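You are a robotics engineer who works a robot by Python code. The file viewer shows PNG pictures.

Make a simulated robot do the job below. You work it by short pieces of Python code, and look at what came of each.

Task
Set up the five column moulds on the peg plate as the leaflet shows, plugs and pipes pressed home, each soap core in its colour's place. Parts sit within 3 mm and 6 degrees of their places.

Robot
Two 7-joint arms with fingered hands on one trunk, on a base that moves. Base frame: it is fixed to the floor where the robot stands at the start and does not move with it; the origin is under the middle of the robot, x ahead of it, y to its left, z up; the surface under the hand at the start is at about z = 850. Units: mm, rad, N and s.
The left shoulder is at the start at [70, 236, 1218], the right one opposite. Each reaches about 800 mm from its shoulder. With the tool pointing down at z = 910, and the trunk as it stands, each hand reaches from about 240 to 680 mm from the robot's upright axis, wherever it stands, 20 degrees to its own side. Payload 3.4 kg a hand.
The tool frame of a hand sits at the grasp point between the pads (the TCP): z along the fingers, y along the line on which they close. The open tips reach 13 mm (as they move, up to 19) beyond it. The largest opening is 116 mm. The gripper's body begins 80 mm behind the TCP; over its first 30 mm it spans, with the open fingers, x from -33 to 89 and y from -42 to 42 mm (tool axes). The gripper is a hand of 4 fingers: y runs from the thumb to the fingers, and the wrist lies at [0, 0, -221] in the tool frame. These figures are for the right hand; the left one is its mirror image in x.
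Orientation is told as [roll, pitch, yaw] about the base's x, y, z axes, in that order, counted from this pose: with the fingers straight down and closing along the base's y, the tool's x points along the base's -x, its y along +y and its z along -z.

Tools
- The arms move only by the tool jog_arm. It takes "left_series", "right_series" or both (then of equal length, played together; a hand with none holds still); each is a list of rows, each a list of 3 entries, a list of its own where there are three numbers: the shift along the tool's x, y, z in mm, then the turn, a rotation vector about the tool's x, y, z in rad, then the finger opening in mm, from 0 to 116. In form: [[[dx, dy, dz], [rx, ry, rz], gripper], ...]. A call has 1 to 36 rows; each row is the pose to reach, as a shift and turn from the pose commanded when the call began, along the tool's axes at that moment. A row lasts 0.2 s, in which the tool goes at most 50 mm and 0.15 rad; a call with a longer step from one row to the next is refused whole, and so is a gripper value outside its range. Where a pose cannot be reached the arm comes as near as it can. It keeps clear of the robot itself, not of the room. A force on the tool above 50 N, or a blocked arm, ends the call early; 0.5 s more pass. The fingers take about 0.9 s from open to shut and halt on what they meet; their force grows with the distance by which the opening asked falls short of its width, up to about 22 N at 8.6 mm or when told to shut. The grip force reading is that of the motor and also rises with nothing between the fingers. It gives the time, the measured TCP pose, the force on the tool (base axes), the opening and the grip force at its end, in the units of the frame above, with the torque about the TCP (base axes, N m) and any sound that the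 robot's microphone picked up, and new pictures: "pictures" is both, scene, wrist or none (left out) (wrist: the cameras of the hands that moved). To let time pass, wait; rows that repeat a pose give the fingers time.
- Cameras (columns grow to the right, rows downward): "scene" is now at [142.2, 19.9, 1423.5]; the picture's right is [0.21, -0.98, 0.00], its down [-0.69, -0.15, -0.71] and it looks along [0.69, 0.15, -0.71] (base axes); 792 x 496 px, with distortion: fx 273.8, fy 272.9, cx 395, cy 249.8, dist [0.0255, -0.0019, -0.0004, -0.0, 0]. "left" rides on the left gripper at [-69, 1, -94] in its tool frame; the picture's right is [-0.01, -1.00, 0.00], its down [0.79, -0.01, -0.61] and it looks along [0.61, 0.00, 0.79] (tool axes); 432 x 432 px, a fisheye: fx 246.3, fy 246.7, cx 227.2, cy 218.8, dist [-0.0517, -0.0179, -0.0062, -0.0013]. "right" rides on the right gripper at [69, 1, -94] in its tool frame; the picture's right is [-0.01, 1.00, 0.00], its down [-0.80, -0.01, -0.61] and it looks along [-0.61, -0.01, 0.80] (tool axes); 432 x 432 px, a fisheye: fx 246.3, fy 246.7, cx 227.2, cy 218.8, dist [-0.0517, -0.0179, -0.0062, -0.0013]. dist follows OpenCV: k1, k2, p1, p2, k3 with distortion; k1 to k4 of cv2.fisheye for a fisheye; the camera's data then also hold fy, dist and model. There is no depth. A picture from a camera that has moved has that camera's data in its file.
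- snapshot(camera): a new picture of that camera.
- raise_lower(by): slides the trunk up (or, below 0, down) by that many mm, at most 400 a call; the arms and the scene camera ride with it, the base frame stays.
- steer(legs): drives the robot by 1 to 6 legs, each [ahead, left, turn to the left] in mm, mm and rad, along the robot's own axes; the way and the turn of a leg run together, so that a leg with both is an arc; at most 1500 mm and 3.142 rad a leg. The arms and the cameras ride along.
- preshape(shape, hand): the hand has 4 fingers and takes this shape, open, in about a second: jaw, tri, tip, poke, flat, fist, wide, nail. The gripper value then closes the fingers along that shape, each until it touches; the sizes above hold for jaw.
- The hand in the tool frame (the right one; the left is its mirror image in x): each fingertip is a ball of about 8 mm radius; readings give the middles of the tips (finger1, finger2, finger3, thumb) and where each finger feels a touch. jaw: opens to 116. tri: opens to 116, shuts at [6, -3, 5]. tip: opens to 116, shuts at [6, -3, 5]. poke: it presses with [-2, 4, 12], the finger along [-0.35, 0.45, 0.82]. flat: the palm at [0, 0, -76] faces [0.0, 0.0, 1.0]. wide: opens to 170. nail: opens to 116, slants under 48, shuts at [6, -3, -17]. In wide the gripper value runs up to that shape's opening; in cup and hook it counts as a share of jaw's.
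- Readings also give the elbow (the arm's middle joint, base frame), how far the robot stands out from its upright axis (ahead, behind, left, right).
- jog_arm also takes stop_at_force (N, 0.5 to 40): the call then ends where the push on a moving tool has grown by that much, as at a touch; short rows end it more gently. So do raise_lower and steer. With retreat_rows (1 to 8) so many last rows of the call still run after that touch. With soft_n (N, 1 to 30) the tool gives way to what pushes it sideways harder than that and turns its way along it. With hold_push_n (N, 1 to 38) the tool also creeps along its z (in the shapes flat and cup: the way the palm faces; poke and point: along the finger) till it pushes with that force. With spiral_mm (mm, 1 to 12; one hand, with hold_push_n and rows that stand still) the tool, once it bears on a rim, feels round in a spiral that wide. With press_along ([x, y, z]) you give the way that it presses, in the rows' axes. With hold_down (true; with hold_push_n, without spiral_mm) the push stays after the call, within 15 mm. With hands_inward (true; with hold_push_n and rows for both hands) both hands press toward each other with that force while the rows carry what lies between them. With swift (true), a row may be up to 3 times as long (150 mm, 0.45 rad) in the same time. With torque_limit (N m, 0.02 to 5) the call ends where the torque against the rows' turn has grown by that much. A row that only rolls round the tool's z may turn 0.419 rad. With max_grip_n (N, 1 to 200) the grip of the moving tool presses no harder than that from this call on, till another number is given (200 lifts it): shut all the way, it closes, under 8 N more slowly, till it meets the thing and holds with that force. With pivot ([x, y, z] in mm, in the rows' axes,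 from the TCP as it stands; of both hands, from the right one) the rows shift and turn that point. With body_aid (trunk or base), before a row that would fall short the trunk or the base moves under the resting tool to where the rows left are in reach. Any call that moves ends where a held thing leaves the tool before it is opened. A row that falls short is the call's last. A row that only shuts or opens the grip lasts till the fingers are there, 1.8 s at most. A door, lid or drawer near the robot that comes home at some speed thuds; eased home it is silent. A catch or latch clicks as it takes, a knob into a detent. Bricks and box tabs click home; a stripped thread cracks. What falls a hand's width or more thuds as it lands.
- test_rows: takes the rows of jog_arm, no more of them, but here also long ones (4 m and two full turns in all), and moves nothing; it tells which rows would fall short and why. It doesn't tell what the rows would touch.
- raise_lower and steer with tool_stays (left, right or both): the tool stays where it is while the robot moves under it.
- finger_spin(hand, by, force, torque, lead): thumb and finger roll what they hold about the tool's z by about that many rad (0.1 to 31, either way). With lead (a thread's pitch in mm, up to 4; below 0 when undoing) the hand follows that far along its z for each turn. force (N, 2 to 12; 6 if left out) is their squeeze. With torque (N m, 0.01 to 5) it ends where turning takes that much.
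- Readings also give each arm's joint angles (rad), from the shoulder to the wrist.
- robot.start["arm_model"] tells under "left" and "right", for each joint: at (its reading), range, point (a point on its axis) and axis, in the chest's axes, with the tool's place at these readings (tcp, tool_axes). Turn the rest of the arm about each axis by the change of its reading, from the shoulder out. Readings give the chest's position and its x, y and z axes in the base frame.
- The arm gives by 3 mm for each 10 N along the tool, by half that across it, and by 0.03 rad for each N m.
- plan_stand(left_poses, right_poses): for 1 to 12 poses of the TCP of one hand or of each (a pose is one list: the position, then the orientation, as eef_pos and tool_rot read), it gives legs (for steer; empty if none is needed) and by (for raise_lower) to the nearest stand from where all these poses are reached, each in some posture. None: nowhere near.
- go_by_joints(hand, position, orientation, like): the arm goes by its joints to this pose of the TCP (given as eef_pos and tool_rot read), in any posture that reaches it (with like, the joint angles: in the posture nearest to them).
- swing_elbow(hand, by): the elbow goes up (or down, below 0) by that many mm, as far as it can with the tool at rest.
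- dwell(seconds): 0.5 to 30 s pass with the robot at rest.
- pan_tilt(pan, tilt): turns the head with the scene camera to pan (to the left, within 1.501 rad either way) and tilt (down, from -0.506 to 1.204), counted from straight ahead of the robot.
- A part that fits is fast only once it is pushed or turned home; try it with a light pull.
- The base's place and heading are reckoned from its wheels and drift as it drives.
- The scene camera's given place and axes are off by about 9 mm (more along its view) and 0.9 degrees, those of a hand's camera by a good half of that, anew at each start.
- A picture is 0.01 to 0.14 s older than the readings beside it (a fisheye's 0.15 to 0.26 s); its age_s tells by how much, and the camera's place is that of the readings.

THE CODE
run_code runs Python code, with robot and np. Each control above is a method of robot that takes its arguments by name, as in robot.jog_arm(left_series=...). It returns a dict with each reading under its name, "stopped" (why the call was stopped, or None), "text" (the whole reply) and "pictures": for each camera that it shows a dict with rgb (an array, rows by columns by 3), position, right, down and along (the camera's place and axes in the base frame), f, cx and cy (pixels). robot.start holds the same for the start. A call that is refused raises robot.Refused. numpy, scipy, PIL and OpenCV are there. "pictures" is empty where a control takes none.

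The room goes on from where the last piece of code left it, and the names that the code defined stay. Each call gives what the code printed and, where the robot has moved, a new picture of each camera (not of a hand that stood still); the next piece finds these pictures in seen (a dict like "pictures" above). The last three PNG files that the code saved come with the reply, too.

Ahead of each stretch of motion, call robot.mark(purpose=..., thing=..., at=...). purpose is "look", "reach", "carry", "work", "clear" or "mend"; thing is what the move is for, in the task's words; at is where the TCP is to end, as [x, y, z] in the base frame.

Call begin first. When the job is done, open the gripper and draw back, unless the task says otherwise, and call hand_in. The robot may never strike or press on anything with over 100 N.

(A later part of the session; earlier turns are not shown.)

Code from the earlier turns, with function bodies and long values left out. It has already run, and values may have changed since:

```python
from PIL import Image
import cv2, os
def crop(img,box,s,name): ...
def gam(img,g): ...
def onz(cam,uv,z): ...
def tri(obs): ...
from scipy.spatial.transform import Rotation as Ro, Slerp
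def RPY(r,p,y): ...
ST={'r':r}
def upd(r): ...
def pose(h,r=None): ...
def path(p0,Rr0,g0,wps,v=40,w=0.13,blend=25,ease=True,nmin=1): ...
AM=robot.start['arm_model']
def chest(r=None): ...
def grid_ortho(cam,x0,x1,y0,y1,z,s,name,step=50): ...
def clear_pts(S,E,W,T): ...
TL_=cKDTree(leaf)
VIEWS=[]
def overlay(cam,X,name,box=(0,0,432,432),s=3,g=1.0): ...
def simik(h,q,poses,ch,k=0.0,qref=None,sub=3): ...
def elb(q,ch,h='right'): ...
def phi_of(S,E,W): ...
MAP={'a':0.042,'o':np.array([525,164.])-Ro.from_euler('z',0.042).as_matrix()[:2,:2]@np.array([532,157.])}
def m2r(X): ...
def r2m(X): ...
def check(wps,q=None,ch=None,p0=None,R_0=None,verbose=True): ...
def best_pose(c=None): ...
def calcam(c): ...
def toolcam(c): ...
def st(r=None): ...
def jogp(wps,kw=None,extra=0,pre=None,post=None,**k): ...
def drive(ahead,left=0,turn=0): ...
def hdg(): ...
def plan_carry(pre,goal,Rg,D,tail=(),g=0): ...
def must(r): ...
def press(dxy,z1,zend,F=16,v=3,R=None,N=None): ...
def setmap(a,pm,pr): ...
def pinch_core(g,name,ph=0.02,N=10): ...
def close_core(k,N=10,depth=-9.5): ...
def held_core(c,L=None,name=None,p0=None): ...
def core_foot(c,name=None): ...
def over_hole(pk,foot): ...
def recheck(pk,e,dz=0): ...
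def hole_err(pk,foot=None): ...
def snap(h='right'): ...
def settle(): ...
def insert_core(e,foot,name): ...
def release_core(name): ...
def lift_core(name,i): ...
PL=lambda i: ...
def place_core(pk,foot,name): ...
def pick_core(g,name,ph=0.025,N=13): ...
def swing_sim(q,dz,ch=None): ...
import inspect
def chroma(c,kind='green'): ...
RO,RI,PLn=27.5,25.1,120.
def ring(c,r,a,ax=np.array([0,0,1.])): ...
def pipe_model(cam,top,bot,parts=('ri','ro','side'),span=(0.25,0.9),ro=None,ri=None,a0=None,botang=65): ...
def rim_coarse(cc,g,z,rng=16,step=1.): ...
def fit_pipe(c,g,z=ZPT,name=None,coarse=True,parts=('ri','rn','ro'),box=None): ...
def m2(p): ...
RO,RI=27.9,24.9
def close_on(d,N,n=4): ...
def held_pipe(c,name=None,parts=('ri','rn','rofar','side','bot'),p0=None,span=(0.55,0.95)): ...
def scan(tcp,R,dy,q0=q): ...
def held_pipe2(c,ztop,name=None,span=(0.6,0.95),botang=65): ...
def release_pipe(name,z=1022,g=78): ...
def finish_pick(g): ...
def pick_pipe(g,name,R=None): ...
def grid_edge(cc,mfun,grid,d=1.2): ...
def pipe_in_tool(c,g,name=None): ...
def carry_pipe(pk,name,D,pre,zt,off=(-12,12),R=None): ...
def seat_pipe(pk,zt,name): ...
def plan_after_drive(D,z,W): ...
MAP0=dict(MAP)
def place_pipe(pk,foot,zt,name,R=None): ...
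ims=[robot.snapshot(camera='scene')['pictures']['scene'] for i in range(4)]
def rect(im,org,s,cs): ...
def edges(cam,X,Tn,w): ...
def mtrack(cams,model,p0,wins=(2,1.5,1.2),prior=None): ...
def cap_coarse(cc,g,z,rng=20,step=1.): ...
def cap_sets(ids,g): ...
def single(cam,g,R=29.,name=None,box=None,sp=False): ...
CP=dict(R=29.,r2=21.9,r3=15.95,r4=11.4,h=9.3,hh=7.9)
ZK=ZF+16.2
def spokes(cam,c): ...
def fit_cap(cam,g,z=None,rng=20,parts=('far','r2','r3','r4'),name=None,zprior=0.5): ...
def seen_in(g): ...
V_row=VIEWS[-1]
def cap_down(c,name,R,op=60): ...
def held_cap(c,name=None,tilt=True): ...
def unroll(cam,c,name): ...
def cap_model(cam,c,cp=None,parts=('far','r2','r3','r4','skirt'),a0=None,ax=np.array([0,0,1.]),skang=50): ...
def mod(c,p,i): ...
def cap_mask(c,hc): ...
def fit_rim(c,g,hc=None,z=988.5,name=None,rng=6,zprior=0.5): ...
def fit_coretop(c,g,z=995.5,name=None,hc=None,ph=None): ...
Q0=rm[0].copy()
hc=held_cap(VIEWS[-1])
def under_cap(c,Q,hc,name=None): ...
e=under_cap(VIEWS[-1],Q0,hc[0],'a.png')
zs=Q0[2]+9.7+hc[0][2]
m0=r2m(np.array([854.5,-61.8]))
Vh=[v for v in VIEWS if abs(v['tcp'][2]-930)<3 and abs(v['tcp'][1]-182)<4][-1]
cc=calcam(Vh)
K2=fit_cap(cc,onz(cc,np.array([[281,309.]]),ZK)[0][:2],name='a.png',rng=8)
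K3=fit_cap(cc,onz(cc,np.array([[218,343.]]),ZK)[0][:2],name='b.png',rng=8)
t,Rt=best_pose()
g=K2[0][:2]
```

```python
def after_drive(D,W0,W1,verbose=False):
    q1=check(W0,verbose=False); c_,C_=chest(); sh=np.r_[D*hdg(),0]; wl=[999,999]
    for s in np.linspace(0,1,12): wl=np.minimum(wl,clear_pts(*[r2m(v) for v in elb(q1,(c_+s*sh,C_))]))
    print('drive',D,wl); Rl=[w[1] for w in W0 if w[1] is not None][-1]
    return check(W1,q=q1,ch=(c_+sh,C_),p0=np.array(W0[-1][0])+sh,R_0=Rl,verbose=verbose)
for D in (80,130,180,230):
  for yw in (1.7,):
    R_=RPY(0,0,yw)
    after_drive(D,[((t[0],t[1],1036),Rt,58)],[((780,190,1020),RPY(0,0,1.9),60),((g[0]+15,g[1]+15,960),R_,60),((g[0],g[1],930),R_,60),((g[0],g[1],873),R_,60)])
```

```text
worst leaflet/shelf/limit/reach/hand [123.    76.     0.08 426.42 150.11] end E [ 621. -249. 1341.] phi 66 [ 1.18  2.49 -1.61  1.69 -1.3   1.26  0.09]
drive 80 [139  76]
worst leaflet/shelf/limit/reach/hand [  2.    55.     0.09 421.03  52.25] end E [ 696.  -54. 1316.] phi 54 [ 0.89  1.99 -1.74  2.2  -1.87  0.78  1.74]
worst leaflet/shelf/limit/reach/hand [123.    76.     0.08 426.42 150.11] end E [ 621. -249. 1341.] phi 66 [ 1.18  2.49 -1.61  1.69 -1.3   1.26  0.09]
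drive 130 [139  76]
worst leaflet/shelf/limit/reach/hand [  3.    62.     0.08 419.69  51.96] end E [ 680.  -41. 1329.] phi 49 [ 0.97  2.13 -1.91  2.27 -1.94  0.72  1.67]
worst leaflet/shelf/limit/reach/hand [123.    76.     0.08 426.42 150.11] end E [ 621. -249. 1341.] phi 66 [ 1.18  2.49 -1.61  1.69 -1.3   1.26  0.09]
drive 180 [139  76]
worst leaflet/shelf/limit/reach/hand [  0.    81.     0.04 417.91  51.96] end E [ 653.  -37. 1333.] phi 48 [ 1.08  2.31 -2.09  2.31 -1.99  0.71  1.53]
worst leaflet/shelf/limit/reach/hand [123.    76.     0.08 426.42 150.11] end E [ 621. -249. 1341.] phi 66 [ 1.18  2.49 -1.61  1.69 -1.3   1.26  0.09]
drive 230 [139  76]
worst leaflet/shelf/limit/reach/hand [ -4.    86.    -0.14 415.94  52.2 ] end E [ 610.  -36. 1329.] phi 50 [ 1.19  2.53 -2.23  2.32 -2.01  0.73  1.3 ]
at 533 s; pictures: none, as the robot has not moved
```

```python
rg=np.array(AM['right']['range']); print(rg.T)
q0=np.array(ST['r']['right_joint angles']); c_,C_=chest()
def reach_q(D,dz,P,R):
    ch=(c_+np.r_[D*hdg(),dz],C_); t0,R0=pose('right'); p0=t0+np.r_[D*hdg(),dz]
    ps=path(p0,R0,0,[((p0[0],p0[1],p0[2]+30),R0,0),((780,200,1020),R,0),(tuple(P),R,0)],v=20,w=0.07); return simik('right',q0,ps,ch)[-1],ch
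for dz in (0,-80,50):
  for D in (0,80,140,200):
    qq,ch=reach_q(D,dz,(g[0],g[1],873),RPY(0,0,1.7)); out=[]
    qq=swing_sim(qq,-90,ch)
    for k in range(8):
        S,E,Wr,T_=elb(qq,ch); out.append((round(phi_of(S,E,Wr)),*clear_pts(*[r2m(v) for v in (S,E,Wr,T_)]),round(float(np.min(np.minimum(qq-rg[:,0],rg[:,1]-qq))),2)))
        qq=swing_sim(qq,20,ch)
    print(dz,D,out)
```

```text
[[-1.15 -0.4  -2.57  0.03 -2.86 -2.01 -3.  ]
 [ 2.97  2.57  2.57  2.51  2.86  2.01  3.  ]]
0 0 [(90, -17, 176, 0.01), (84, -13, 154, 0.08), (78, -11, 133, 0.21), (72, -9, 113, 0.44), (66, -5, 93, 0.49), (59, -1, 75, 0.49), (52, 3, 58, 0.49), (44, 8, 45, 0.49)]
0 80 [(81, -21, 153, 0.28), (75, -17, 130, 0.32), (69, -12, 108, 0.32), (63, -7, 88, 0.32), (56, -1, 68, 0.32), (49, 6, 51, 0.32), (40, 12, 37, 0.32), (30, 18, 29, 0.32)]
0 140 [(78, -29, 160, 0.15), (72, -23, 137, 0.21), (65, -16, 115, 0.23), (59, -9, 93, 0.23), (52, -1, 72, 0.23), (44, 8, 53, 0.23), (34, 15, 37, 0.23), (22, 24, 29, 0.23)]
0 200 [(76, -32, 193, -0.11), (69, -26, 166, -0.04), (63, -19, 142, 0.03), (56, -11, 118, 0.1), (49, -2, 94, 0.17), (40, 8, 72, 0.19), (30, 16, 51, 0.19), (15, 28, 34, 0.19)]
-80 0 [(89, -37, 212, 0.36), (84, -19, 191, 0.36), (79, -13, 171, 0.36), (73, -12, 151, 0.36), (68, -12, 132, 0.36), (62, -10, 114, 0.36), (56, -8, 97, 0.36), (50, -5, 83, 0.36)]
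-80 80 [(81, -27, 189, 0.17), (76, -23, 168, 0.17), (71, -20, 149, 0.17), (65, -18, 130, 0.17), (59, -14, 112, 0.17), (53, -10, 96, 0.17), (47, -4, 82, 0.17), (39, 2, 72, 0.17)]
-80 140 [(78, -39, 201, 0.05), (73, -33, 181, 0.08), (68, -29, 160, 0.08), (62, -24, 142, 0.08), (56, -17, 123, 0.08), (50, -11, 108, 0.08), (44, -3, 95, 0.08), (36, 5, 85, 0.08)]
-80 200 [(78, -35, 238, -0.22), (72, -35, 216, -0.19), (66, -31, 195, -0.15), (61, -25, 176, -0.12), (55, -17, 157, -0.09), (48, -10, 140, -0.06), (42, -2, 124, -0.03), (34, 8, 109, 0.0)]
50 0 [(91, -17, 155, -0.27), (84, -14, 133, -0.27), (77, -10, 111, -0.24), (70, -5, 90, -0.13), (63, 0, 70, 0.29), (56, 5, 53, 0.61), (47, 11, 38, 0.61), (37, 15, 29, 0.45)]
50 80 [(82, -19, 135, 0.02), (75, -13, 110, 0.07), (68, -7, 87, 0.15), (60, 0, 66, 0.29), (52, 8, 46, 0.44), (44, 14, 29, 0.44), (33, 20, 17, 0.44), (18, 29, 20, 0.44)]
50 140 [(78, -24, 143, 0.1), (71, -17, 117, 0.12), (64, -8, 92, 0.17), (56, 0, 68, 0.25), (47, 10, 45, 0.36), (37, 17, 26, 0.36), (23, 26, 13, 0.36), (0, 36, 24, -0.34)]
50 200 [(77, -28, 177, -0.07), (69, -20, 148, 0.02), (62, -12, 120, 0.12), (53, -3, 91, 0.17), (44, 8, 64, 0.22), (33, 17, 39, 0.33), (17, 29, 16, 0.33), (0, 36, 12, -0.29)]
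at 533 s; pictures: none, as the robot has not moved
```

```python
import json,glob
fs=sorted(glob.glob('pics/*_scene.json')); print(fs[-12:]); print(json.load(open(fs[-1])))
sc=robot.snapshot(camera='scene')['pictures']['scene']
q=np.array(ST['r']['right_joint angles']); S,E,Wr,T_=elb(q,chest())
def capsule(cam,A,B,r,n=12):
    u=(B-A)/np.linalg.norm(B-A); out=[]
    for s in np.linspace(0,1,n):
        P=A+(B-A)*s; v=P-cam['position']; w=np.cross(u,v); w/=np.linalg.norm(w); out+= [P+r*w,P-r*w]
    return np.array(out)
def sphere(cam,P,r):
    v=P-cam['position']; v/=np.linalg.norm(v); return ring(P,r,np.radians(np.arange(0,360,15)),v)[0]
X=np.r_[capsule(sc,E,Wr,45),sphere(sc,Wr,50),capsule(sc,Wr,Wr+(T_-Wr)*0.65,50,6),m2r(np.array([[625,75,1128.],[504,55,850]]))]
overlay(sc,X,'a.png',(460,120,792,330),4,0.8); print(S,E,Wr,T_)
```

```text
['pics/591_scene.json', 'pics/592_scene.json', 'pics/593_scene.json', 'pics/594_scene.json', 'pics/595_scene.json', 'pics/600_scene.json', 'pics/606_scene.json', 'pics/611_scene.json', 'pics/614_scene.json', 'pics/619_scene.json', 'pics/624_scene.json', 'pics/627_scene.json']
{'position': [271.3, -22.5, 1472.0], 'right': [0.5713, -0.8207, -0.0003], 'down': [-0.589, -0.4098, -0.6965], 'along': [0.5715, 0.3981, -0.7175], 'f': 273.8, 'cx': 395.0, 'cy': 249.8, 'fy': 272.9, 'dist': [0.0255, -0.0019, -0.0004, -0.0, 0], 'model': 'radial', 'age_s': 0.034}
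[ 434.55  -60.7  1267.44] [ 627.8  -246.49 1328.83] [ 859.03  -81.99 1217.39] [859.66 -82.36 995.99]
at 533 s; pictures: a.png
```

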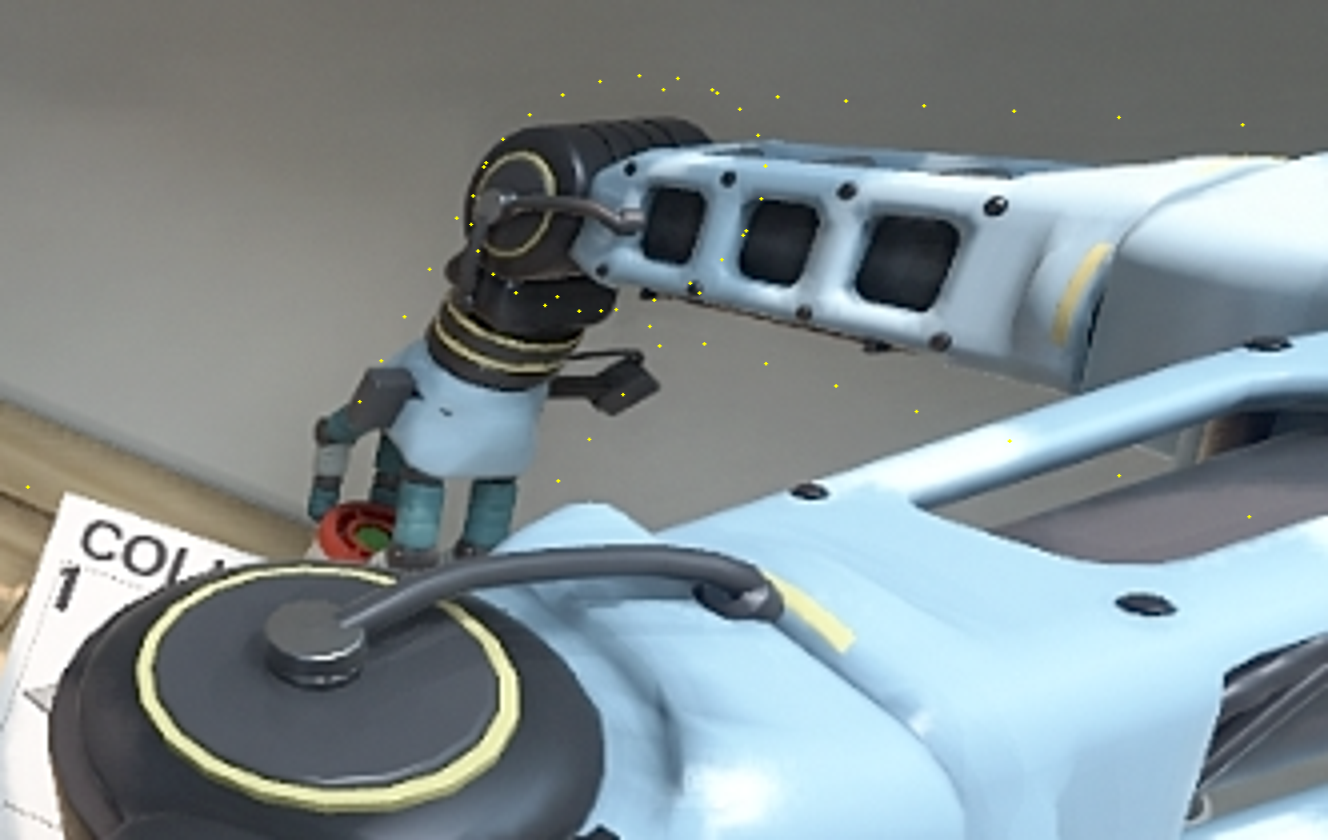

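```python
k2s=fit_cap(sc,K2[0][:2],rng=15,zprior=5); print('cap 2 by scene',k2s[0]); 
cor=np.array([[460+65/4-0.4,120+492/4-0.4]]); 
for z in (1118,1128,1138): print(onz(sc,cor,z)[0])
old=[cv2.cvtColor(cv2.imread(f.replace('.json','.png')),cv2.COLOR_BGR2RGB) for f in fs[-12:-11]]
s_far=dict(ims[0]); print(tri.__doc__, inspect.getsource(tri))
print('far view', [onz(s_far,np.array([[320+121/5-0.4,180+28/5-0.4]]),z)[0] for z in (1118,1128,1138)], 'cap2 there',onz(s_far,np.array([[331,243.5]]),ZK)[0], 'cap3', onz(s_far,np.array([[292.5,246]]),ZK)[0],'cap3 now',fit_cap(sc,(578,240),rng=15,zprior=5)[0])
```

```text
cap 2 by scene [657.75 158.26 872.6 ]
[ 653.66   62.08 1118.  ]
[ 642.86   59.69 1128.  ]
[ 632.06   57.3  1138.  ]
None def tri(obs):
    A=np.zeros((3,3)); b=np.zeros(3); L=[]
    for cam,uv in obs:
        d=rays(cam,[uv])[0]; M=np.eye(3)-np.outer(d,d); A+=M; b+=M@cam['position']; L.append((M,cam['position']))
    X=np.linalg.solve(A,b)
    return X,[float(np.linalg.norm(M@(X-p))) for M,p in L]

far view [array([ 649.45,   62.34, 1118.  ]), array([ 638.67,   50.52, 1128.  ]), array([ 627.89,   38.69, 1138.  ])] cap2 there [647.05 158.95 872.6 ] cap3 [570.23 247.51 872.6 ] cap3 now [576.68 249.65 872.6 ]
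at 533 s; pictures: none, as the robot has not moved
```

```python
MAP1=dict(MAP); setmap(-0.018,(625,75),(646,57))
P=m2r(TL_.data); print(P.min(0),P.max(0),len(P))
cc=calcam(V_row); sel=P[np.random.RandomState(0).rand(len(P))<min(1,1500/len(P))]; sel=sel[(sel-cc['position'])@cc['along']>20]
overlay(cc,sel,'a.png',(216,0,432,330),3,0.7)
grid_ortho(calcam(VIEWS[-5]),560,900,-200,220,852,2,'b.png',step=50); print(VIEWS[-5]['tcp'])
```

```text
[ 524.66 -377.9   850.  ] [ 705.5    56.95 1128.  ] 1250
[ 851.1  -48.3 1039.6]
at 533 s; pictures: a.png, b.png
```

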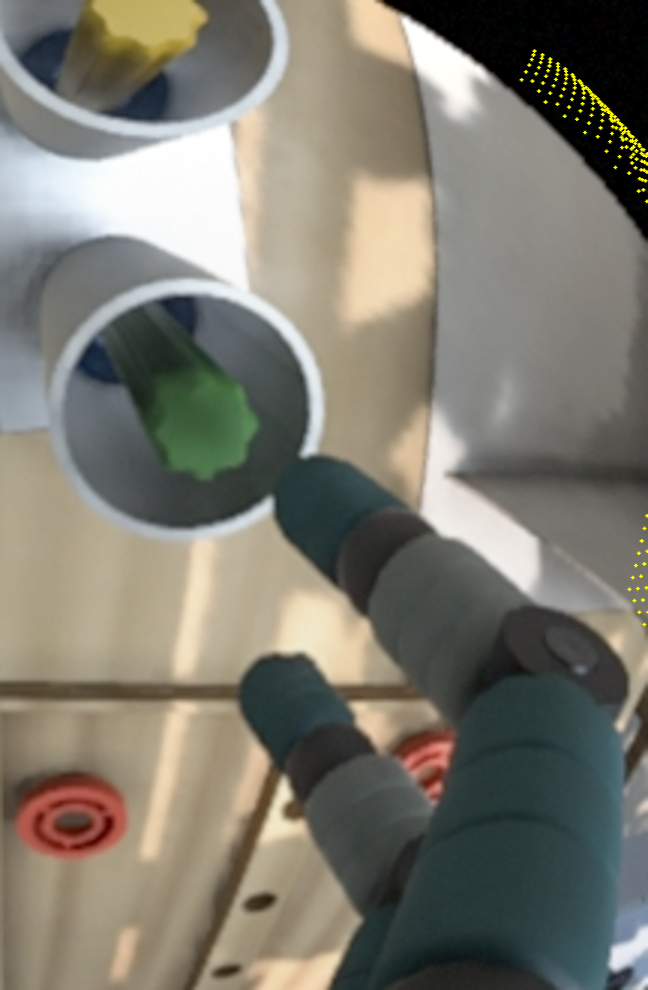

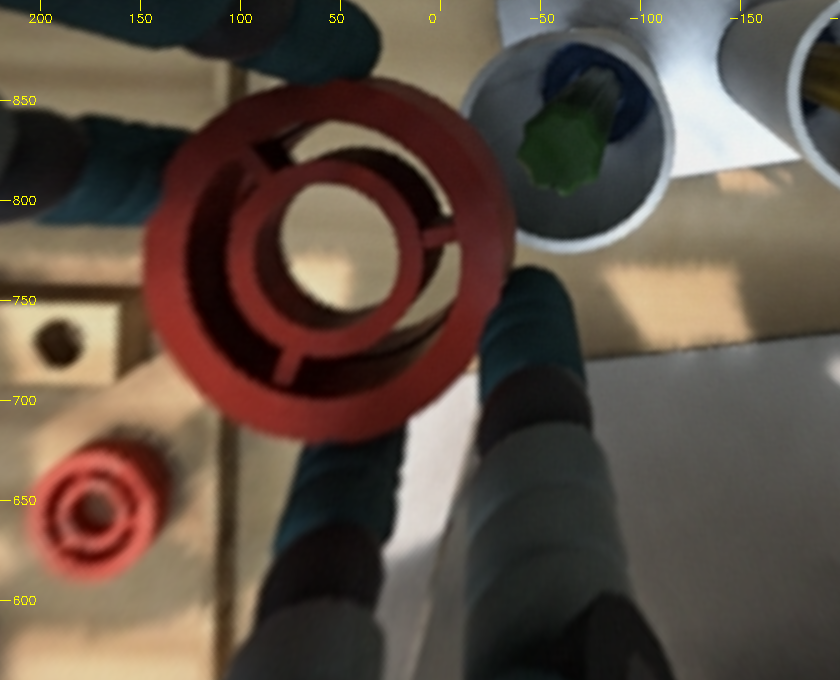

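```python
t,Rt=best_pose(); g=K2[0][:2].copy(); y2=1.68; R2_=RPY(0,0,y2)
W=[((t[0],t[1],1030),Rt,58),((825,90,1036),RPY(0,0,2.0),60),((730,180,1000),RPY(0,0,1.8),60),((g[0]+8,g[1]+14,945),R2_,60),((g[0],g[1]+4,925),R2_,60)]
q=check(W,verbose=True); q=check([((g[0],g[1],873),R2_,60)],q=q,p0=np.array(W[-1][0]),R_0=R2_)
for dz in (20,40,60):
    qq=swing_sim(q,dz); print(dz,clear_pts(*[r2m(v) for v in elb(qq,chest())]))
```

```text
[ 853.  -44. 1031.] E [ 633. -236. 1341.] phi 66 [137, 89] 142 [ 1.16  2.43 -1.58  1.73 -1.31  1.25  0.23]
[ 837.   33. 1034.] E [ 660. -201. 1339.] phi 68 [133, 77] 134 [ 1.1   2.27 -1.47  1.76 -1.32  1.27  0.52]
[ 811.  103. 1031.] E [ 682. -163. 1330.] phi 70 [119, 66] 120 [ 1.05  2.11 -1.36  1.77 -1.36  1.29  0.81]
[ 757.  155. 1010.] E [ 696. -131. 1317.] phi 72 [96, 67] 107 [ 1.01  1.98 -1.31  1.87 -1.44  1.27  1.17]
[701. 173. 973.] E [ 702. -110. 1306.] phi 71 [72, 72] 70 [ 0.97  1.89 -1.33  1.99 -1.54  1.19  1.5 ]
[662. 156. 925.] E [ 704. -103. 1302.] phi 67 [27, 74] 46 [ 0.9   1.86 -1.43  2.1  -1.68  1.04  1.73]
worst leaflet/shelf/limit/reach/hand [ 27.    65.     0.1  426.49  45.73] end E [ 704. -103. 1302.] phi 67 [ 0.9   1.86 -1.43  2.1  -1.68  1.04  1.73]
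[662. 152. 873.] E [ 708.  -82. 1284.] phi 63 [0, 88] 66 [ 0.84  1.76 -1.52  2.02 -1.77  0.91  1.77]
worst leaflet/shelf/limit/reach/hand [  0.    76.     0.42 356.53  49.35] end E [ 708.  -82. 1284.] phi 63 [ 0.84  1.76 -1.52  2.02 -1.77  0.91  1.77]
20 [5, 71]
40 [12, 57]
60 [19, 48]
at 533 s; pictures: none, as the robot has not moved
```

```python
def lean(R,deg,d):
    d=np.array(d,float)/np.linalg.norm(d); return Ro.from_rotvec(np.radians(deg)*np.array([-d[1],d[0],0])).as_matrix()@R
for deg,d in [(4.5,(0.3,0.95)),(5,(0.4,0.92)),(6,(0.25,0.97))]:
    R2_=lean(RPY(0,0,y2),deg,d); print(deg,'wrist shift',R2_@[0,0,-221],'ball heights',[round((R2_@np.array([a,b,4.5]))[2],1) for a in (19,-19) for b in (29,-29)])
    W=[((t[0],t[1],1030),Rt,58),((825,90,1036),RPY(0,0,2.0),60),((730,180,1000),RPY(0,0,1.8),60),((g[0]+8,g[1]+14,945),R2_,60),((g[0],g[1]+4,925),R2_,60)]
    q=check(W+[((g[0],g[1],873),R2_,60)],verbose=False)
    print([clear_pts(*[r2m(v) for v in elb(swing_sim(q,dz),chest())]) for dz in (15,30)])
```

```text
4.5 wrist shift [  5.22  16.53 220.32] ball heights [np.float64(-2.2), np.float64(-4.0), np.float64(-4.9), np.float64(-6.8)]
worst leaflet/shelf/limit/reach/hand [  8.    65.     0.1  426.49  51.33] end E [ 709.  -72. 1276.] phi 64 [ 0.84  1.72 -1.49  1.96 -1.69  1.01  1.72]
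[[13, 81], [19, 69]]
5 wrist shift [  7.68  17.66 220.16] ball heights [np.float64(-1.8), np.float64(-4.3), np.float64(-4.7), np.float64(-7.2)]
worst leaflet/shelf/limit/reach/hand [  9.    65.     0.1  426.49  52.39] end E [ 709.  -71. 1276.] phi 64 [ 0.84  1.71 -1.49  1.95 -1.67  1.01  1.7 ]
[[14, 81], [20, 70]]
6 wrist shift [  5.77  22.37 219.79] ball heights [np.float64(-1.5), np.float64(-3.7), np.float64(-5.3), np.float64(-7.4)]
worst leaflet/shelf/limit/reach/hand [ 10.    65.     0.1  426.49  52.11] end E [ 709.  -68. 1273.] phi 65 [ 0.83  1.7  -1.48  1.94 -1.68  1.04  1.71]
[[15, 84], [21, 72]]
at 533 s; pictures: none, as the robot has not moved
```

```python
for D in (0,60,120,170):
    qq,ch=reach_q(D,0,(g[0],g[1],873),RPY(0,0,1.68)); out=[]
    for k in range(5):
        S,E,Wr,T_=elb(qq,ch); qh=simik('right',qq,path(np.r_[g,873],RPY(0,0,1.68),0,[((g[0]+5,g[1]+10,950),None,0),((740,170,1000),None,0),((850,ch[0][1]+67+40,1036),None,0)],v=20),ch)
        sh_=min(clear_pts(*[r2m(v) for v in elb(u,ch)])[1] for u in qh); mg=min(float(np.min(np.minimum(u-rg[:,0],rg[:,1]-u))) for u in qh+[qq])
        out.append((round(phi_of(S,E,Wr)),round(E[2]),clear_pts(*[r2m(v) for v in (S,E,Wr,T_)])[0],sh_,round(mg,2)))
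        qq=swing_sim(qq,20,ch)
    print(D,out)
```

```text
0 [(63, 1284, 0, 63, 0.19), (56, 1305, 5, 40, 0.18), (48, 1326, 12, 36, 0.16), (39, 1347, 20, 40, 0.16), (29, 1367, 28, 44, 0.16)]
60 [(55, 1310, 6, 61, 0.19), (48, 1330, 14, 44, 0.18), (40, 1351, 22, 37, 0.17), (29, 1372, 32, 39, 0.16), (14, 1392, 42, 45, 0.15)]
120 [(49, 1329, 11, 65, 0.16), (41, 1350, 20, 49, 0.16), (31, 1370, 31, 39, 0.14), (17, 1391, 42, 43, 0.12), (0, 1399, 50, 35, -0.43)]
170 [(46, 1338, 12, 78, 0.06), (37, 1358, 23, 60, 0.06), (26, 1379, 34, 45, 0.05), (4, 1399, 50, 40, -0.09), (0, 1399, 50, 35, -0.3)]
at 533 s; pictures: none, as the robot has not moved
```

```python
def release_cap(name,z=1030):
    t,Rt=best_pose(); robot.mark(purpose="clear", thing=name, at=[float(t[0]),float(t[1]),z])
    return must(jogp([((t[0],t[1],z),Rt,58)],pre=58,v=17,ease=False))
R2_=RPY(0,0,y2); release_cap('first cap'); V_rel=VIEWS[-1]
W=[((825,90,1036),RPY(0,0,2.0),60),((730,180,1000),RPY(0,0,1.8),60),((g[0]+8,g[1]+14,950),R2_,60),((g[0],g[1]+5,932),R2_,60)]
robot.mark(purpose="reach", thing='second cap', at=[float(g[0]),float(g[1]),873])
must(jogp(W,v=32,w=0.12,blend=20)); st()
q=np.array(ST['r']['right_joint angles']); print(clear_pts(*[r2m(v) for v in elb(q,chest())])); qe=check([((g[0],g[1],873),R2_,60)],verbose=False)
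Image.fromarray(gam(V_rel['rgb'],0.7)).resize((648,648),Image.BICUBIC).save('b.png')
```

```text
tcp [660.82 160.07 933.22] rpy [-0.002, -0.002, 1.68] F [-0.4, 0.9, -0.6] w 59.4 ff 0.0 stop None heard None
  q [0.855, 1.888, -1.374, 2.128, -1.658, 1.044, 1.735] E [703.3, -105.8, 1310.9] chest z 1268.1 base [193.4, -124.2, 1.56] {}
[34, 68]
worst leaflet/shelf/limit/reach/hand [  0.    72.     0.41 356.02  45.75] end E [ 708.  -79. 1287.] phi 62 [ 0.78  1.77 -1.48  2.02 -1.76  0.9   1.78]
at 538 s; pictures: scene, right, b.png
```

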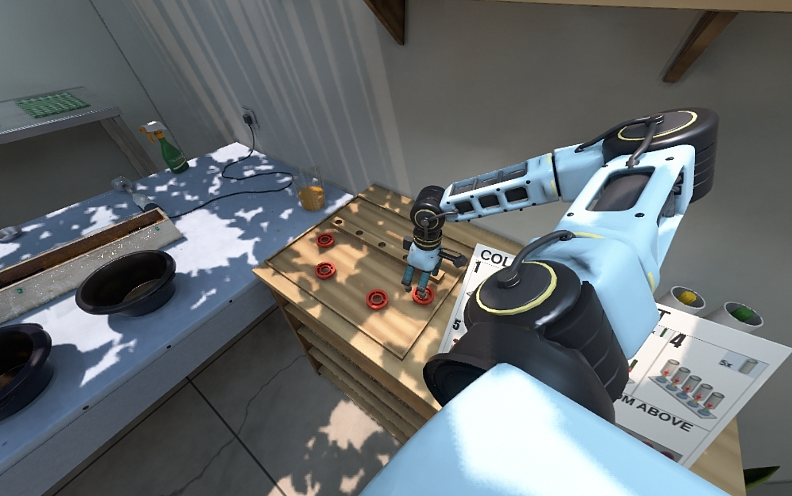

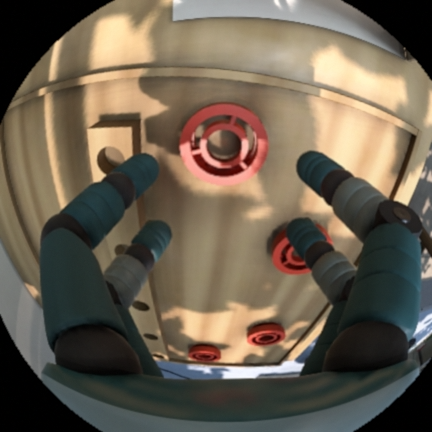

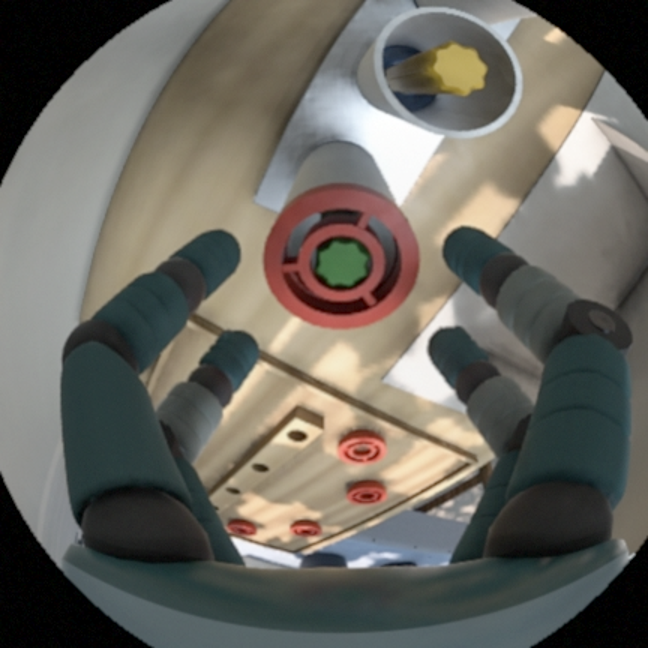

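```python
qq=swing_sim(q,60); cl=clear_pts(*[r2m(v) for v in elb(qq,chest())]); print(cl,elb(qq,chest())[1]); check([((g[0],g[1],873),R2_,60)],q=qq,verbose=False)
if cl[1]>30:
    must(upd(robot.swing_elbow(hand='right',by=60))); settle(); st()
    c2_=fit_cap(calcam(VIEWS[-1]),g,name='a.png'); print(c2_); check([((c2_[0][0],c2_[0][1],873),R2_,60)],verbose=False)
```

```text
[47, 37] [ 689.47  -58.8  1370.68]
worst leaflet/shelf/limit/reach/hand [ 11.    39.     0.41 356.03  45.75] end E [ 704.  -46. 1322.] phi 50 [ 0.04  1.85 -0.85  2.02 -1.66  0.73  1.81]
tcp [660.86 160.25 933.22] rpy [-0.001, -0.002, 1.681] F [0.4, 0.1, -0.1] w 59.4 ff 0.0 stop None heard None
  q [0.199, 2.007, -0.881, 2.128, -1.497, 0.801, 1.733] E [690.5, -62.5, 1362.3] chest z 1268.3 base [193.4, -124.2, 1.56] {'right_mean force': [0.03, -0.7, -0.23]}
(array([664.46, 154.06, 873.16]), 0.19, 0.94, (np.float64(0.3141592653589793), 3.5))
worst leaflet/shelf/limit/reach/hand [ 11.    41.     0.41 358.4   46.39] end E [ 705.  -50. 1317.] phi 51 [ 0.1   1.83 -0.9   2.01 -1.67  0.75  1.79]
at 540 s; pictures: scene, a.png
```

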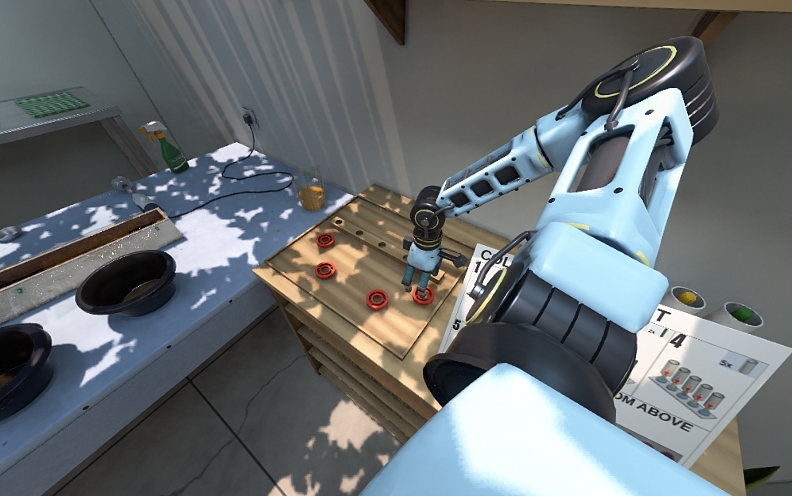

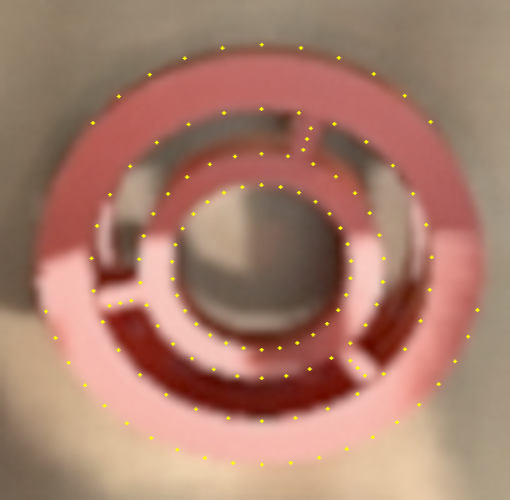

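```python
R2_=lean(RPY(0,0,y2),3.5,(0.3,0.95)); c=c2_[0]
# ball plane centre (tool z=+4.5) on the cap axis, 4.8 below its top
G=np.r_[c[:2],873.3-4.8]-R2_@np.array([0.3,0.6,4.5]); print(G)
must(jogp([((G[0],G[1],893),R2_,60)],v=14)); st()
q=np.array(ST['r']['right_joint angles']); print(clear_pts(*[r2m(v) for v in elb(q,chest())])); qe=check([(tuple(G),R2_,60)],verbose=False)
```

```text
[665.1  154.68 872.96]
tcp [666.12 153.25 894.36] rpy [0.027, 0.056, 1.681] F [1.0, 0.6, -0.7] w 59.4 ff 0.0 stop None heard None
  q [0.131, 1.869, -0.869, 2.012, -1.539, 0.841, 1.709] E [702.0, -50.6, 1326.4] chest z 1268.3 base [193.4, -124.2, 1.56] {}
[28, 54]
worst leaflet/shelf/limit/reach/hand [ 19.    62.     0.53 369.72  66.11] end E [ 707.  -48. 1306.] phi 54 [ 0.1   1.78 -0.85  1.96 -1.61  0.85  1.73]
at 542 s; pictures: scene, right
```

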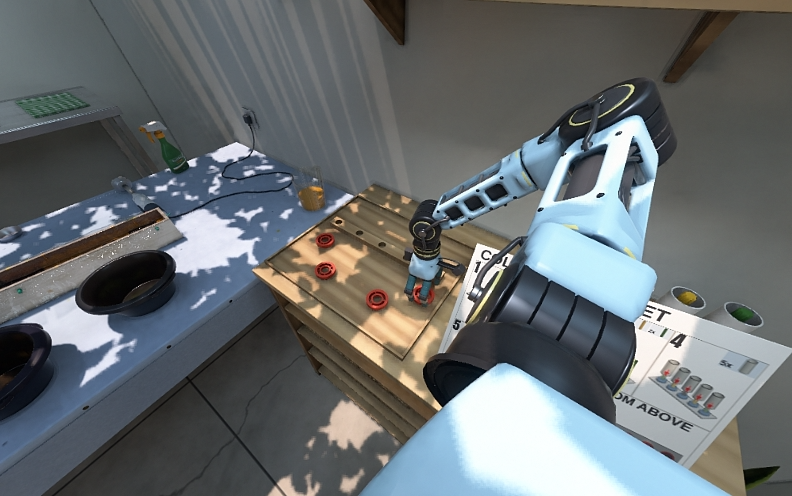

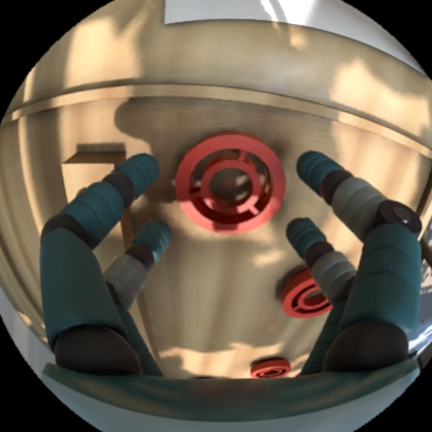

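```python
must(jogp([(tuple(G),R2_,60)],v=10)); settle(); st()
q=np.array(ST['r']['right_joint angles']); print(clear_pts(*[r2m(v) for v in elb(q,chest())]))
k=fit_cap(calcam(VIEWS[-1]),c[:2],rng=5,name='b.png',parts=('farfar','r2','r3','r4','near','skirt'),zprior=0.1); t,Rt=best_pose(); mid=Rt.T@(k[0]-[0,0,4.8]-t); print(k,'rim middle in tool',mid)
d=mid-[0,0.3,4.9]
if np.abs(d).max()<4:
    r=close_on(d if np.abs(d).max()>1 else d*0,10); print(held_cap(VIEWS[-1],'a.png'))
```

```text
tcp [665.67 153.06 873.1 ] rpy [0.027, 0.055, 1.682] F [0.1, 0.5, -0.5] w 59.4 ff 0.0 stop None heard None
  q [0.105, 1.806, -0.871, 1.974, -1.595, 0.833, 1.728] E [704.9, -48.7, 1309.9] chest z 1268.3 base [193.4, -124.2, 1.56] {'right_mean force': [-0.24, 0.16, -0.26]}
[18, 66]
(array([664.36, 153.91, 874.1 ]), 0.13, 0.93, (np.float64(0.3490658503988659), 3.3)) rim middle in tool [-1.2   1.1   3.77]
tcp [664.65 154.06 874.69] rpy [0.026, 0.056, 1.683] F [0.6, -0.4, 0.2] w 39.9 ff 10.3 stop None heard None
  q [0.106, 1.806, -0.866, 1.977, -1.595, 0.838, 1.731] E [704.9, -48.7, 1309.9] chest z 1268.3 base [193.4, -124.2, 1.56] {'right_mean force': [-0.12, -0.13, 0.2]}
[[18.4, 26.3, 3.6], [-18.9, 27.5, 3.8], [-18.7, -27.0, 4.5], [18.9, -27.1, 4.2]] [[13.8, 22.5, 3.5], [-16.3, 23.5, 4.1], [-14.4, -23.3, 4.2], [16.1, -22.4, 3.8]]
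(array([ 0.24, -0.35, -0.56]), array([-1.8,  0.7]), 0.12, 0.92, (np.float64(42.0), 3.1))
at 545 s; pictures: scene, right, b.png, a.png
```

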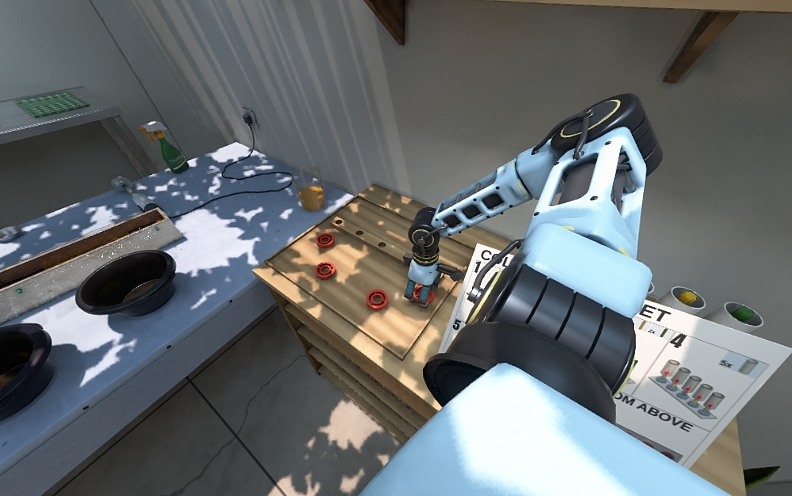

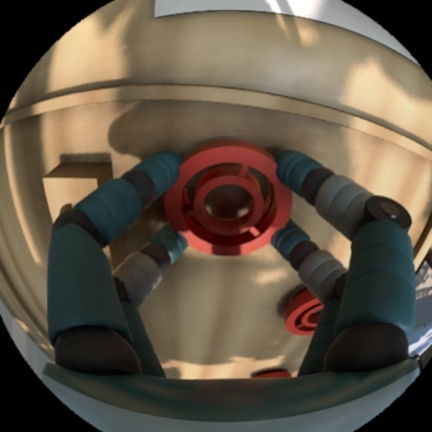

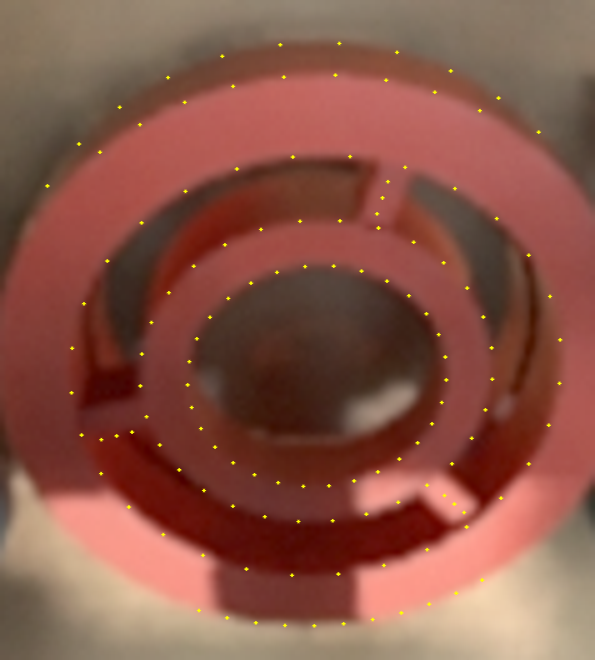

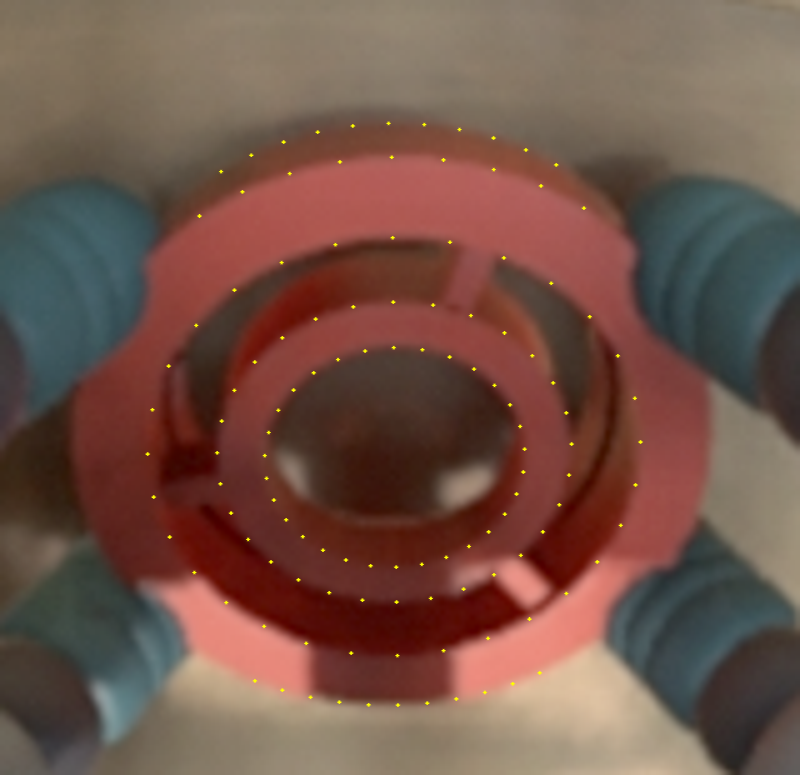

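```python
t,Rt=best_pose(); Rq=Ro.from_rotvec([0,0,np.radians(19.3)]).as_matrix()@Rt; Q1=np.array([871.6,-163.2]); H=Q1+28*np.array([-0.3,0.95]); D=-90
pre=[((t[0]+1,t[1]+3,925),Rt,0),((t[0]+12,t[1]+18,955),Rt,0),((740,170,1005),None,0),((830,60,1038),Rq,0)]
a=np.r_[H,1038]; a[:2]-=D*hdg(); check(pre+[(tuple(a),Rq,0)],verbose=True)
W=plan_carry(pre,(H[0],H[1],1038),Rq,D,tail=[((Q1[0],Q1[1],1020),Rq,0),((Q1[0],Q1[1],996),Rq,0)])
```

```text
[672. 165. 940.] E [ 696.  -59. 1352.] phi 53 [62, 42] 53 [ 0.2   1.95 -0.82  2.03 -1.41  0.93  1.64]
[724. 170. 992.] E [ 688.  -74. 1373.] phi 53 [94, 37] 78 [ 0.29  2.04 -0.83  1.89 -1.22  1.05  1.4 ]
[ 775.  127. 1018.] E [ 675. -101. 1394.] phi 49 [99, 40] 102 [ 0.41  2.16 -1.01  1.83 -1.11  1.05  1.03]
[ 822.   68. 1035.] E [ 663. -132. 1403.] phi 46 [124, 50] 123 [ 0.54  2.25 -1.2   1.76 -1.05  1.07  0.62]
[ 850.   -2. 1038.] E [ 648. -162. 1408.] phi 44 [142, 50] 139 [ 0.65  2.35 -1.4   1.72 -1.01  1.05  0.37]
[ 864.  -47. 1038.] E [ 640. -178. 1406.] phi 43 [150, 50] 146 [ 0.71  2.39 -1.51  1.67 -0.99  1.05  0.24]
worst leaflet/shelf/limit/reach/hand [ 24.    37.     0.17 430.46  53.4 ] end E [ 640. -178. 1406.] phi 43 [ 0.71  2.39 -1.51  1.67 -0.99  1.05  0.24]
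worst leaflet/shelf/limit/reach/hand [ 24.    37.     0.17 430.46  53.4 ] end E [ 640. -178. 1406.] phi 43 [ 0.71  2.39 -1.51  1.67 -0.99  1.05  0.24]
drive clearance [137.    49.   134.18]
worst leaflet/shelf/limit/reach/hand [139.    51.     0.18 440.96 138.06] end E [ 649. -270. 1387.] phi 40 [ 0.76  2.33 -1.66  1.61 -1.    0.95  0.18]
at 545 s; pictures: none, as the robot has not moved
```

```python
robot.mark(purpose="carry", thing='second cap', at=[float(Q1[0]),float(Q1[1]),997])
must(jogp(W,v=22,w=0.12,blend=10)); st(); must(drive(D)); settle(); st()
def held_cap(c,name=None,tilt0=(0,0),tp=0.1):
    cc=toolcam(c); parts=('farfar','r2','r3','r4','near','skirt')
    g=cap_coarse(cc,np.zeros(2),0.,rng=5,step=0.5); t0=np.radians(tilt0)*30
    def mod(c_,p,i):
        ax=np.array([p[3]/30,p[4]/30,1.]); return cap_model(c_,p[:3],CP,parts,np.pi,ax/np.linalg.norm(ax),skang=30)
    p,e,fr=mtrack([cc],mod,[g[0],g[1],1,t0[0],t0[1]],wins=(2.5,1.6,1.3),prior=lambda q:np.r_[(q[2]-1)*0.1,(q[3]-t0[0])*tp,(q[4]-t0[1])*tp]); sp=spokes(cc,p[:3]-[0,0,0.8])
    if name: overlay(cc,mod(cc,p,0)[0],name,(150,115,310,270),5,0.7)
    return np.array([-p[0],p[1],-p[2]]),np.degrees(p[3:5]/30).round(1),e,fr,(round(np.degrees(sp[0]),1),sp[1])
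t,Rt=best_pose(); up=Rt.T@np.array([0,0,1.]); TL0=np.degrees([-up[0],up[1]]); print('level would be',TL0)
hc=held_cap(VIEWS[-1],'b.png',TL0); print(hc); rm=fit_rim(VIEWS[-1],Q1,hc[0],z=989.5,name='a.png',rng=9,zprior=0.05); print(rm); print(fit_coretop(VIEWS[-1],rm[0][:2],z=rm[0][2]+7.5,hc=hc[0]))
```

```text
tcp [ 860.82  -47.59 1039.01] rpy [0.026, 0.057, 2.016] F [-0.4, -0.5, -1.7] w 39.8 ff 10.1 stop None heard None
  q [0.693, 2.412, -1.518, 1.686, -0.97, 1.035, 0.234] E [634.7, -179.0, 1408.4] chest z 1268.3 base [193.4, -124.2, 1.56] {}
tcp [ 859.47 -140.22 1038.45] rpy [0.023, 0.053, 2.014] F [0.3, -0.1, 0.0] w 39.8 ff 10.1 stop None heard None
  q [0.695, 2.416, -1.52, 1.689, -0.97, 1.03, 0.234] E [635.4, -268.7, 1412.2] chest z 1267.7 base [193.5, -216.2, 1.555] {}
tcp [ 859.53 -139.83 1038.45] rpy [0.023, 0.053, 2.014] F [0.1, -0.2, 0.3] w 39.8 ff 9.9 stop None heard None
  q [0.695, 2.416, -1.52, 1.689, -0.97, 1.03, 0.234] E [635.4, -268.7, 1412.2] chest z 1267.7 base [193.5, -216.2, 1.555] {'right_mean force': [-0.64, 0.2, -0.28]}
level would be [-3.03  1.34]
(array([ 0.01, -0.48, -0.26]), array([-1.9,  0.5]), 0.18, 0.94, (np.float64(40.0), 3.3))
(array([ 871.7 , -165.56,  988.4 ]), 0.22, 0.98, 96)
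(array([ 872.1 , -165.05,   -2.61]), 0.15, 0.82, 11)
at 553 s; pictures: scene, right, left, b.png, a.png
```

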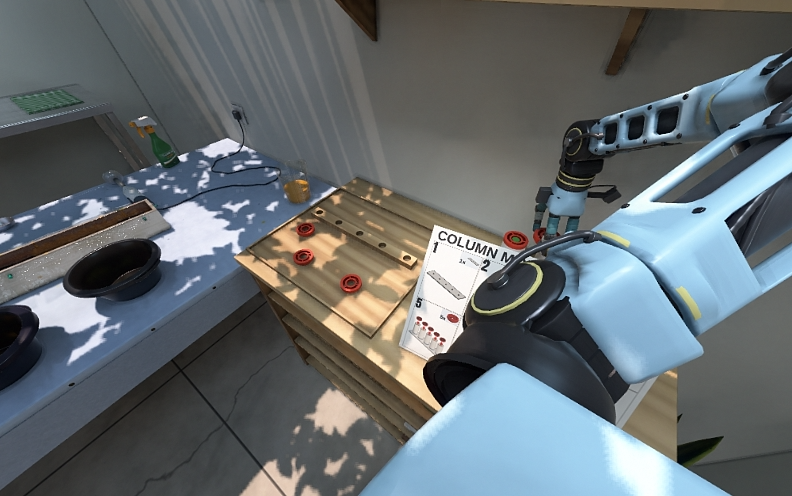

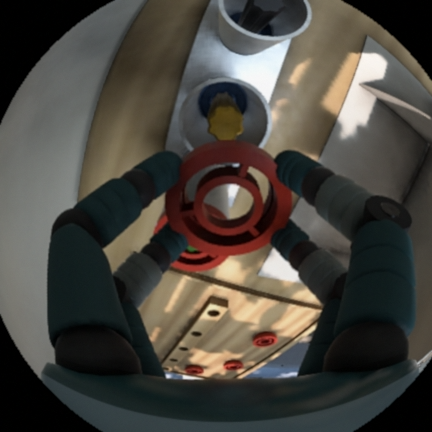

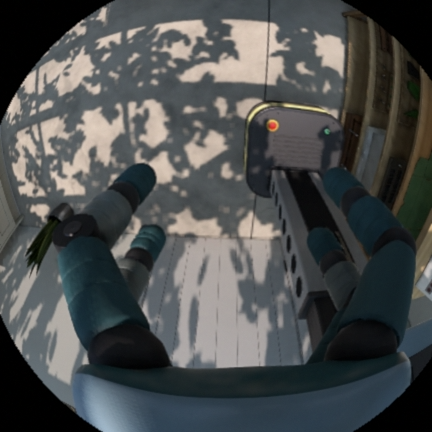

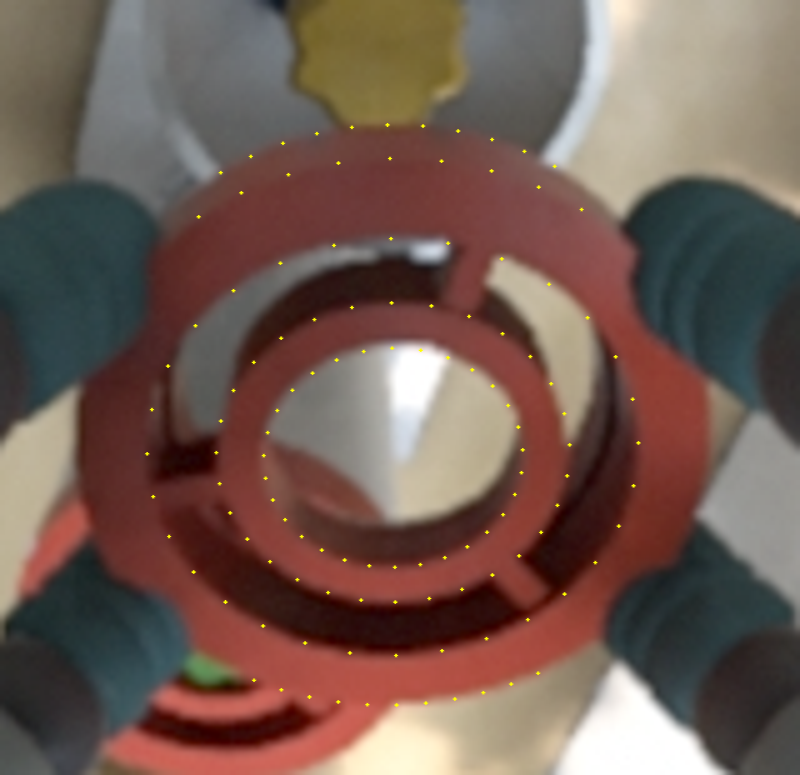

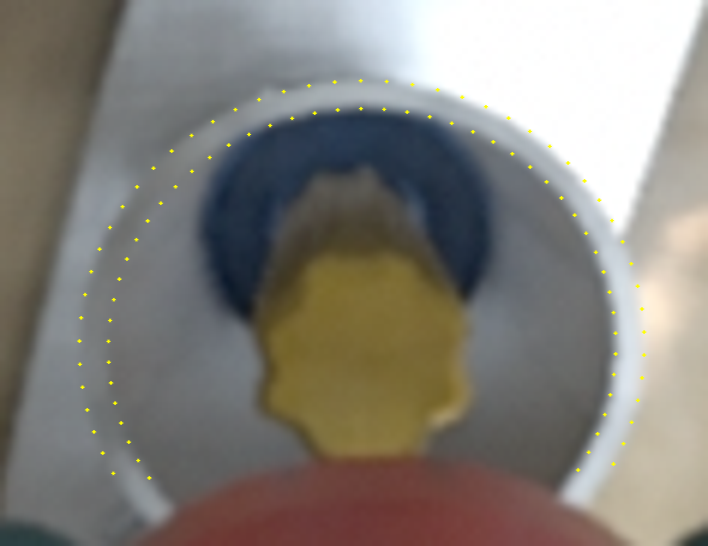

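```python
def under_cap(c,Q,hc,name=None):
    cc=calcam(c); d=cc['position'][:2]-Q[:2]; a0=np.arctan2(d[1],d[0])
    def m(p):
        top=np.array([p[0],p[1],Q[2]]); A=ring(top,RO,a0+np.radians(np.arange(-28,29,4))); B=pipe_model(cc,top,top-[0,0,PLn],('side',),span=(0.42,0.9)); return np.r_[A[0],B[0]],np.r_[A[1],B[1]]
    gx=np.arange(-3,3.1,0.5); p=grid_edge(cc,m,[(Q[0]+i,Q[1]+j) for i in gx for j in gx],d=1.0); p,e,fr=mtrack([cc],lambda c_,q,i:m(q),p,wins=(1.4,1.1))
    if name: overlay(cc,m(p)[0],name,(150,85,310,270),5,0.7)
    t,Rt=best_pose(c); now=t+Rt@hc-[0,0,16.5]; err=p-now[:2]; print('pipe',p,e,fr,'spigot',now,'err',err,'by hover',Q[:2]-now[:2],'in tool',(Rt.T@np.r_[err,0])[:2]); return err
def cap_near(Q,hc,R,tl=(0,0)):
    T=Q+[0,0,16.5]-R@hc
    must(jogp([((T[0],T[1],T[2]+17),R,0),((T[0],T[1],T[2]+5.5),None,0)],v=12,blend=4)); settle(); st()
    h=held_cap(VIEWS[-1],None,tl); print(h); e=under_cap(VIEWS[-1],Q,h[0],'a.png'); return e,h[0]
def cap_seat(e,Q,hc):
    t,Rt=best_pose(); zs=(Q+[0,0,9.2]-Rt@hc)[2]
    r=press(e,t[2]-1,zs-5,F=4,v=2); t,Rt=best_pose(); print('above seat',t[2]-zs); crop(gam(VIEWS[-1]['rgb'],0.7),(150,85,310,270),5,'b.png'); return t[2]-zs
Q1=rm[0].copy(); e,h=cap_near(Q1,hc[0],Rq,TL0)
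```

```text
tcp [ 870.48 -163.55 1010.26] rpy [0.025, 0.056, 2.021] F [0.1, 1.0, 0.5] w 39.8 ff 10.4 stop None heard None
  q [0.738, 2.368, -1.637, 1.627, -0.972, 0.972, 0.157] E [642.2, -269.8, 1395.7] chest z 1267.7 base [193.5, -216.2, 1.555] {'right_mean force': [-0.13, 0.16, 0.23]}
(array([ 0.05, -0.46, -0.47]), array([-1.6,  0.6]), 0.17, 0.92, (np.float64(40.0), 3.6))
pipe [ 871.61 -163.1 ] 0.1 0.95 spigot [ 870.92 -163.37  994.23] err [0.69 0.27] by hover [ 0.78 -2.2 ] in tool [ 0.06 -0.74]
at 555 s; pictures: scene, right, a.png
```

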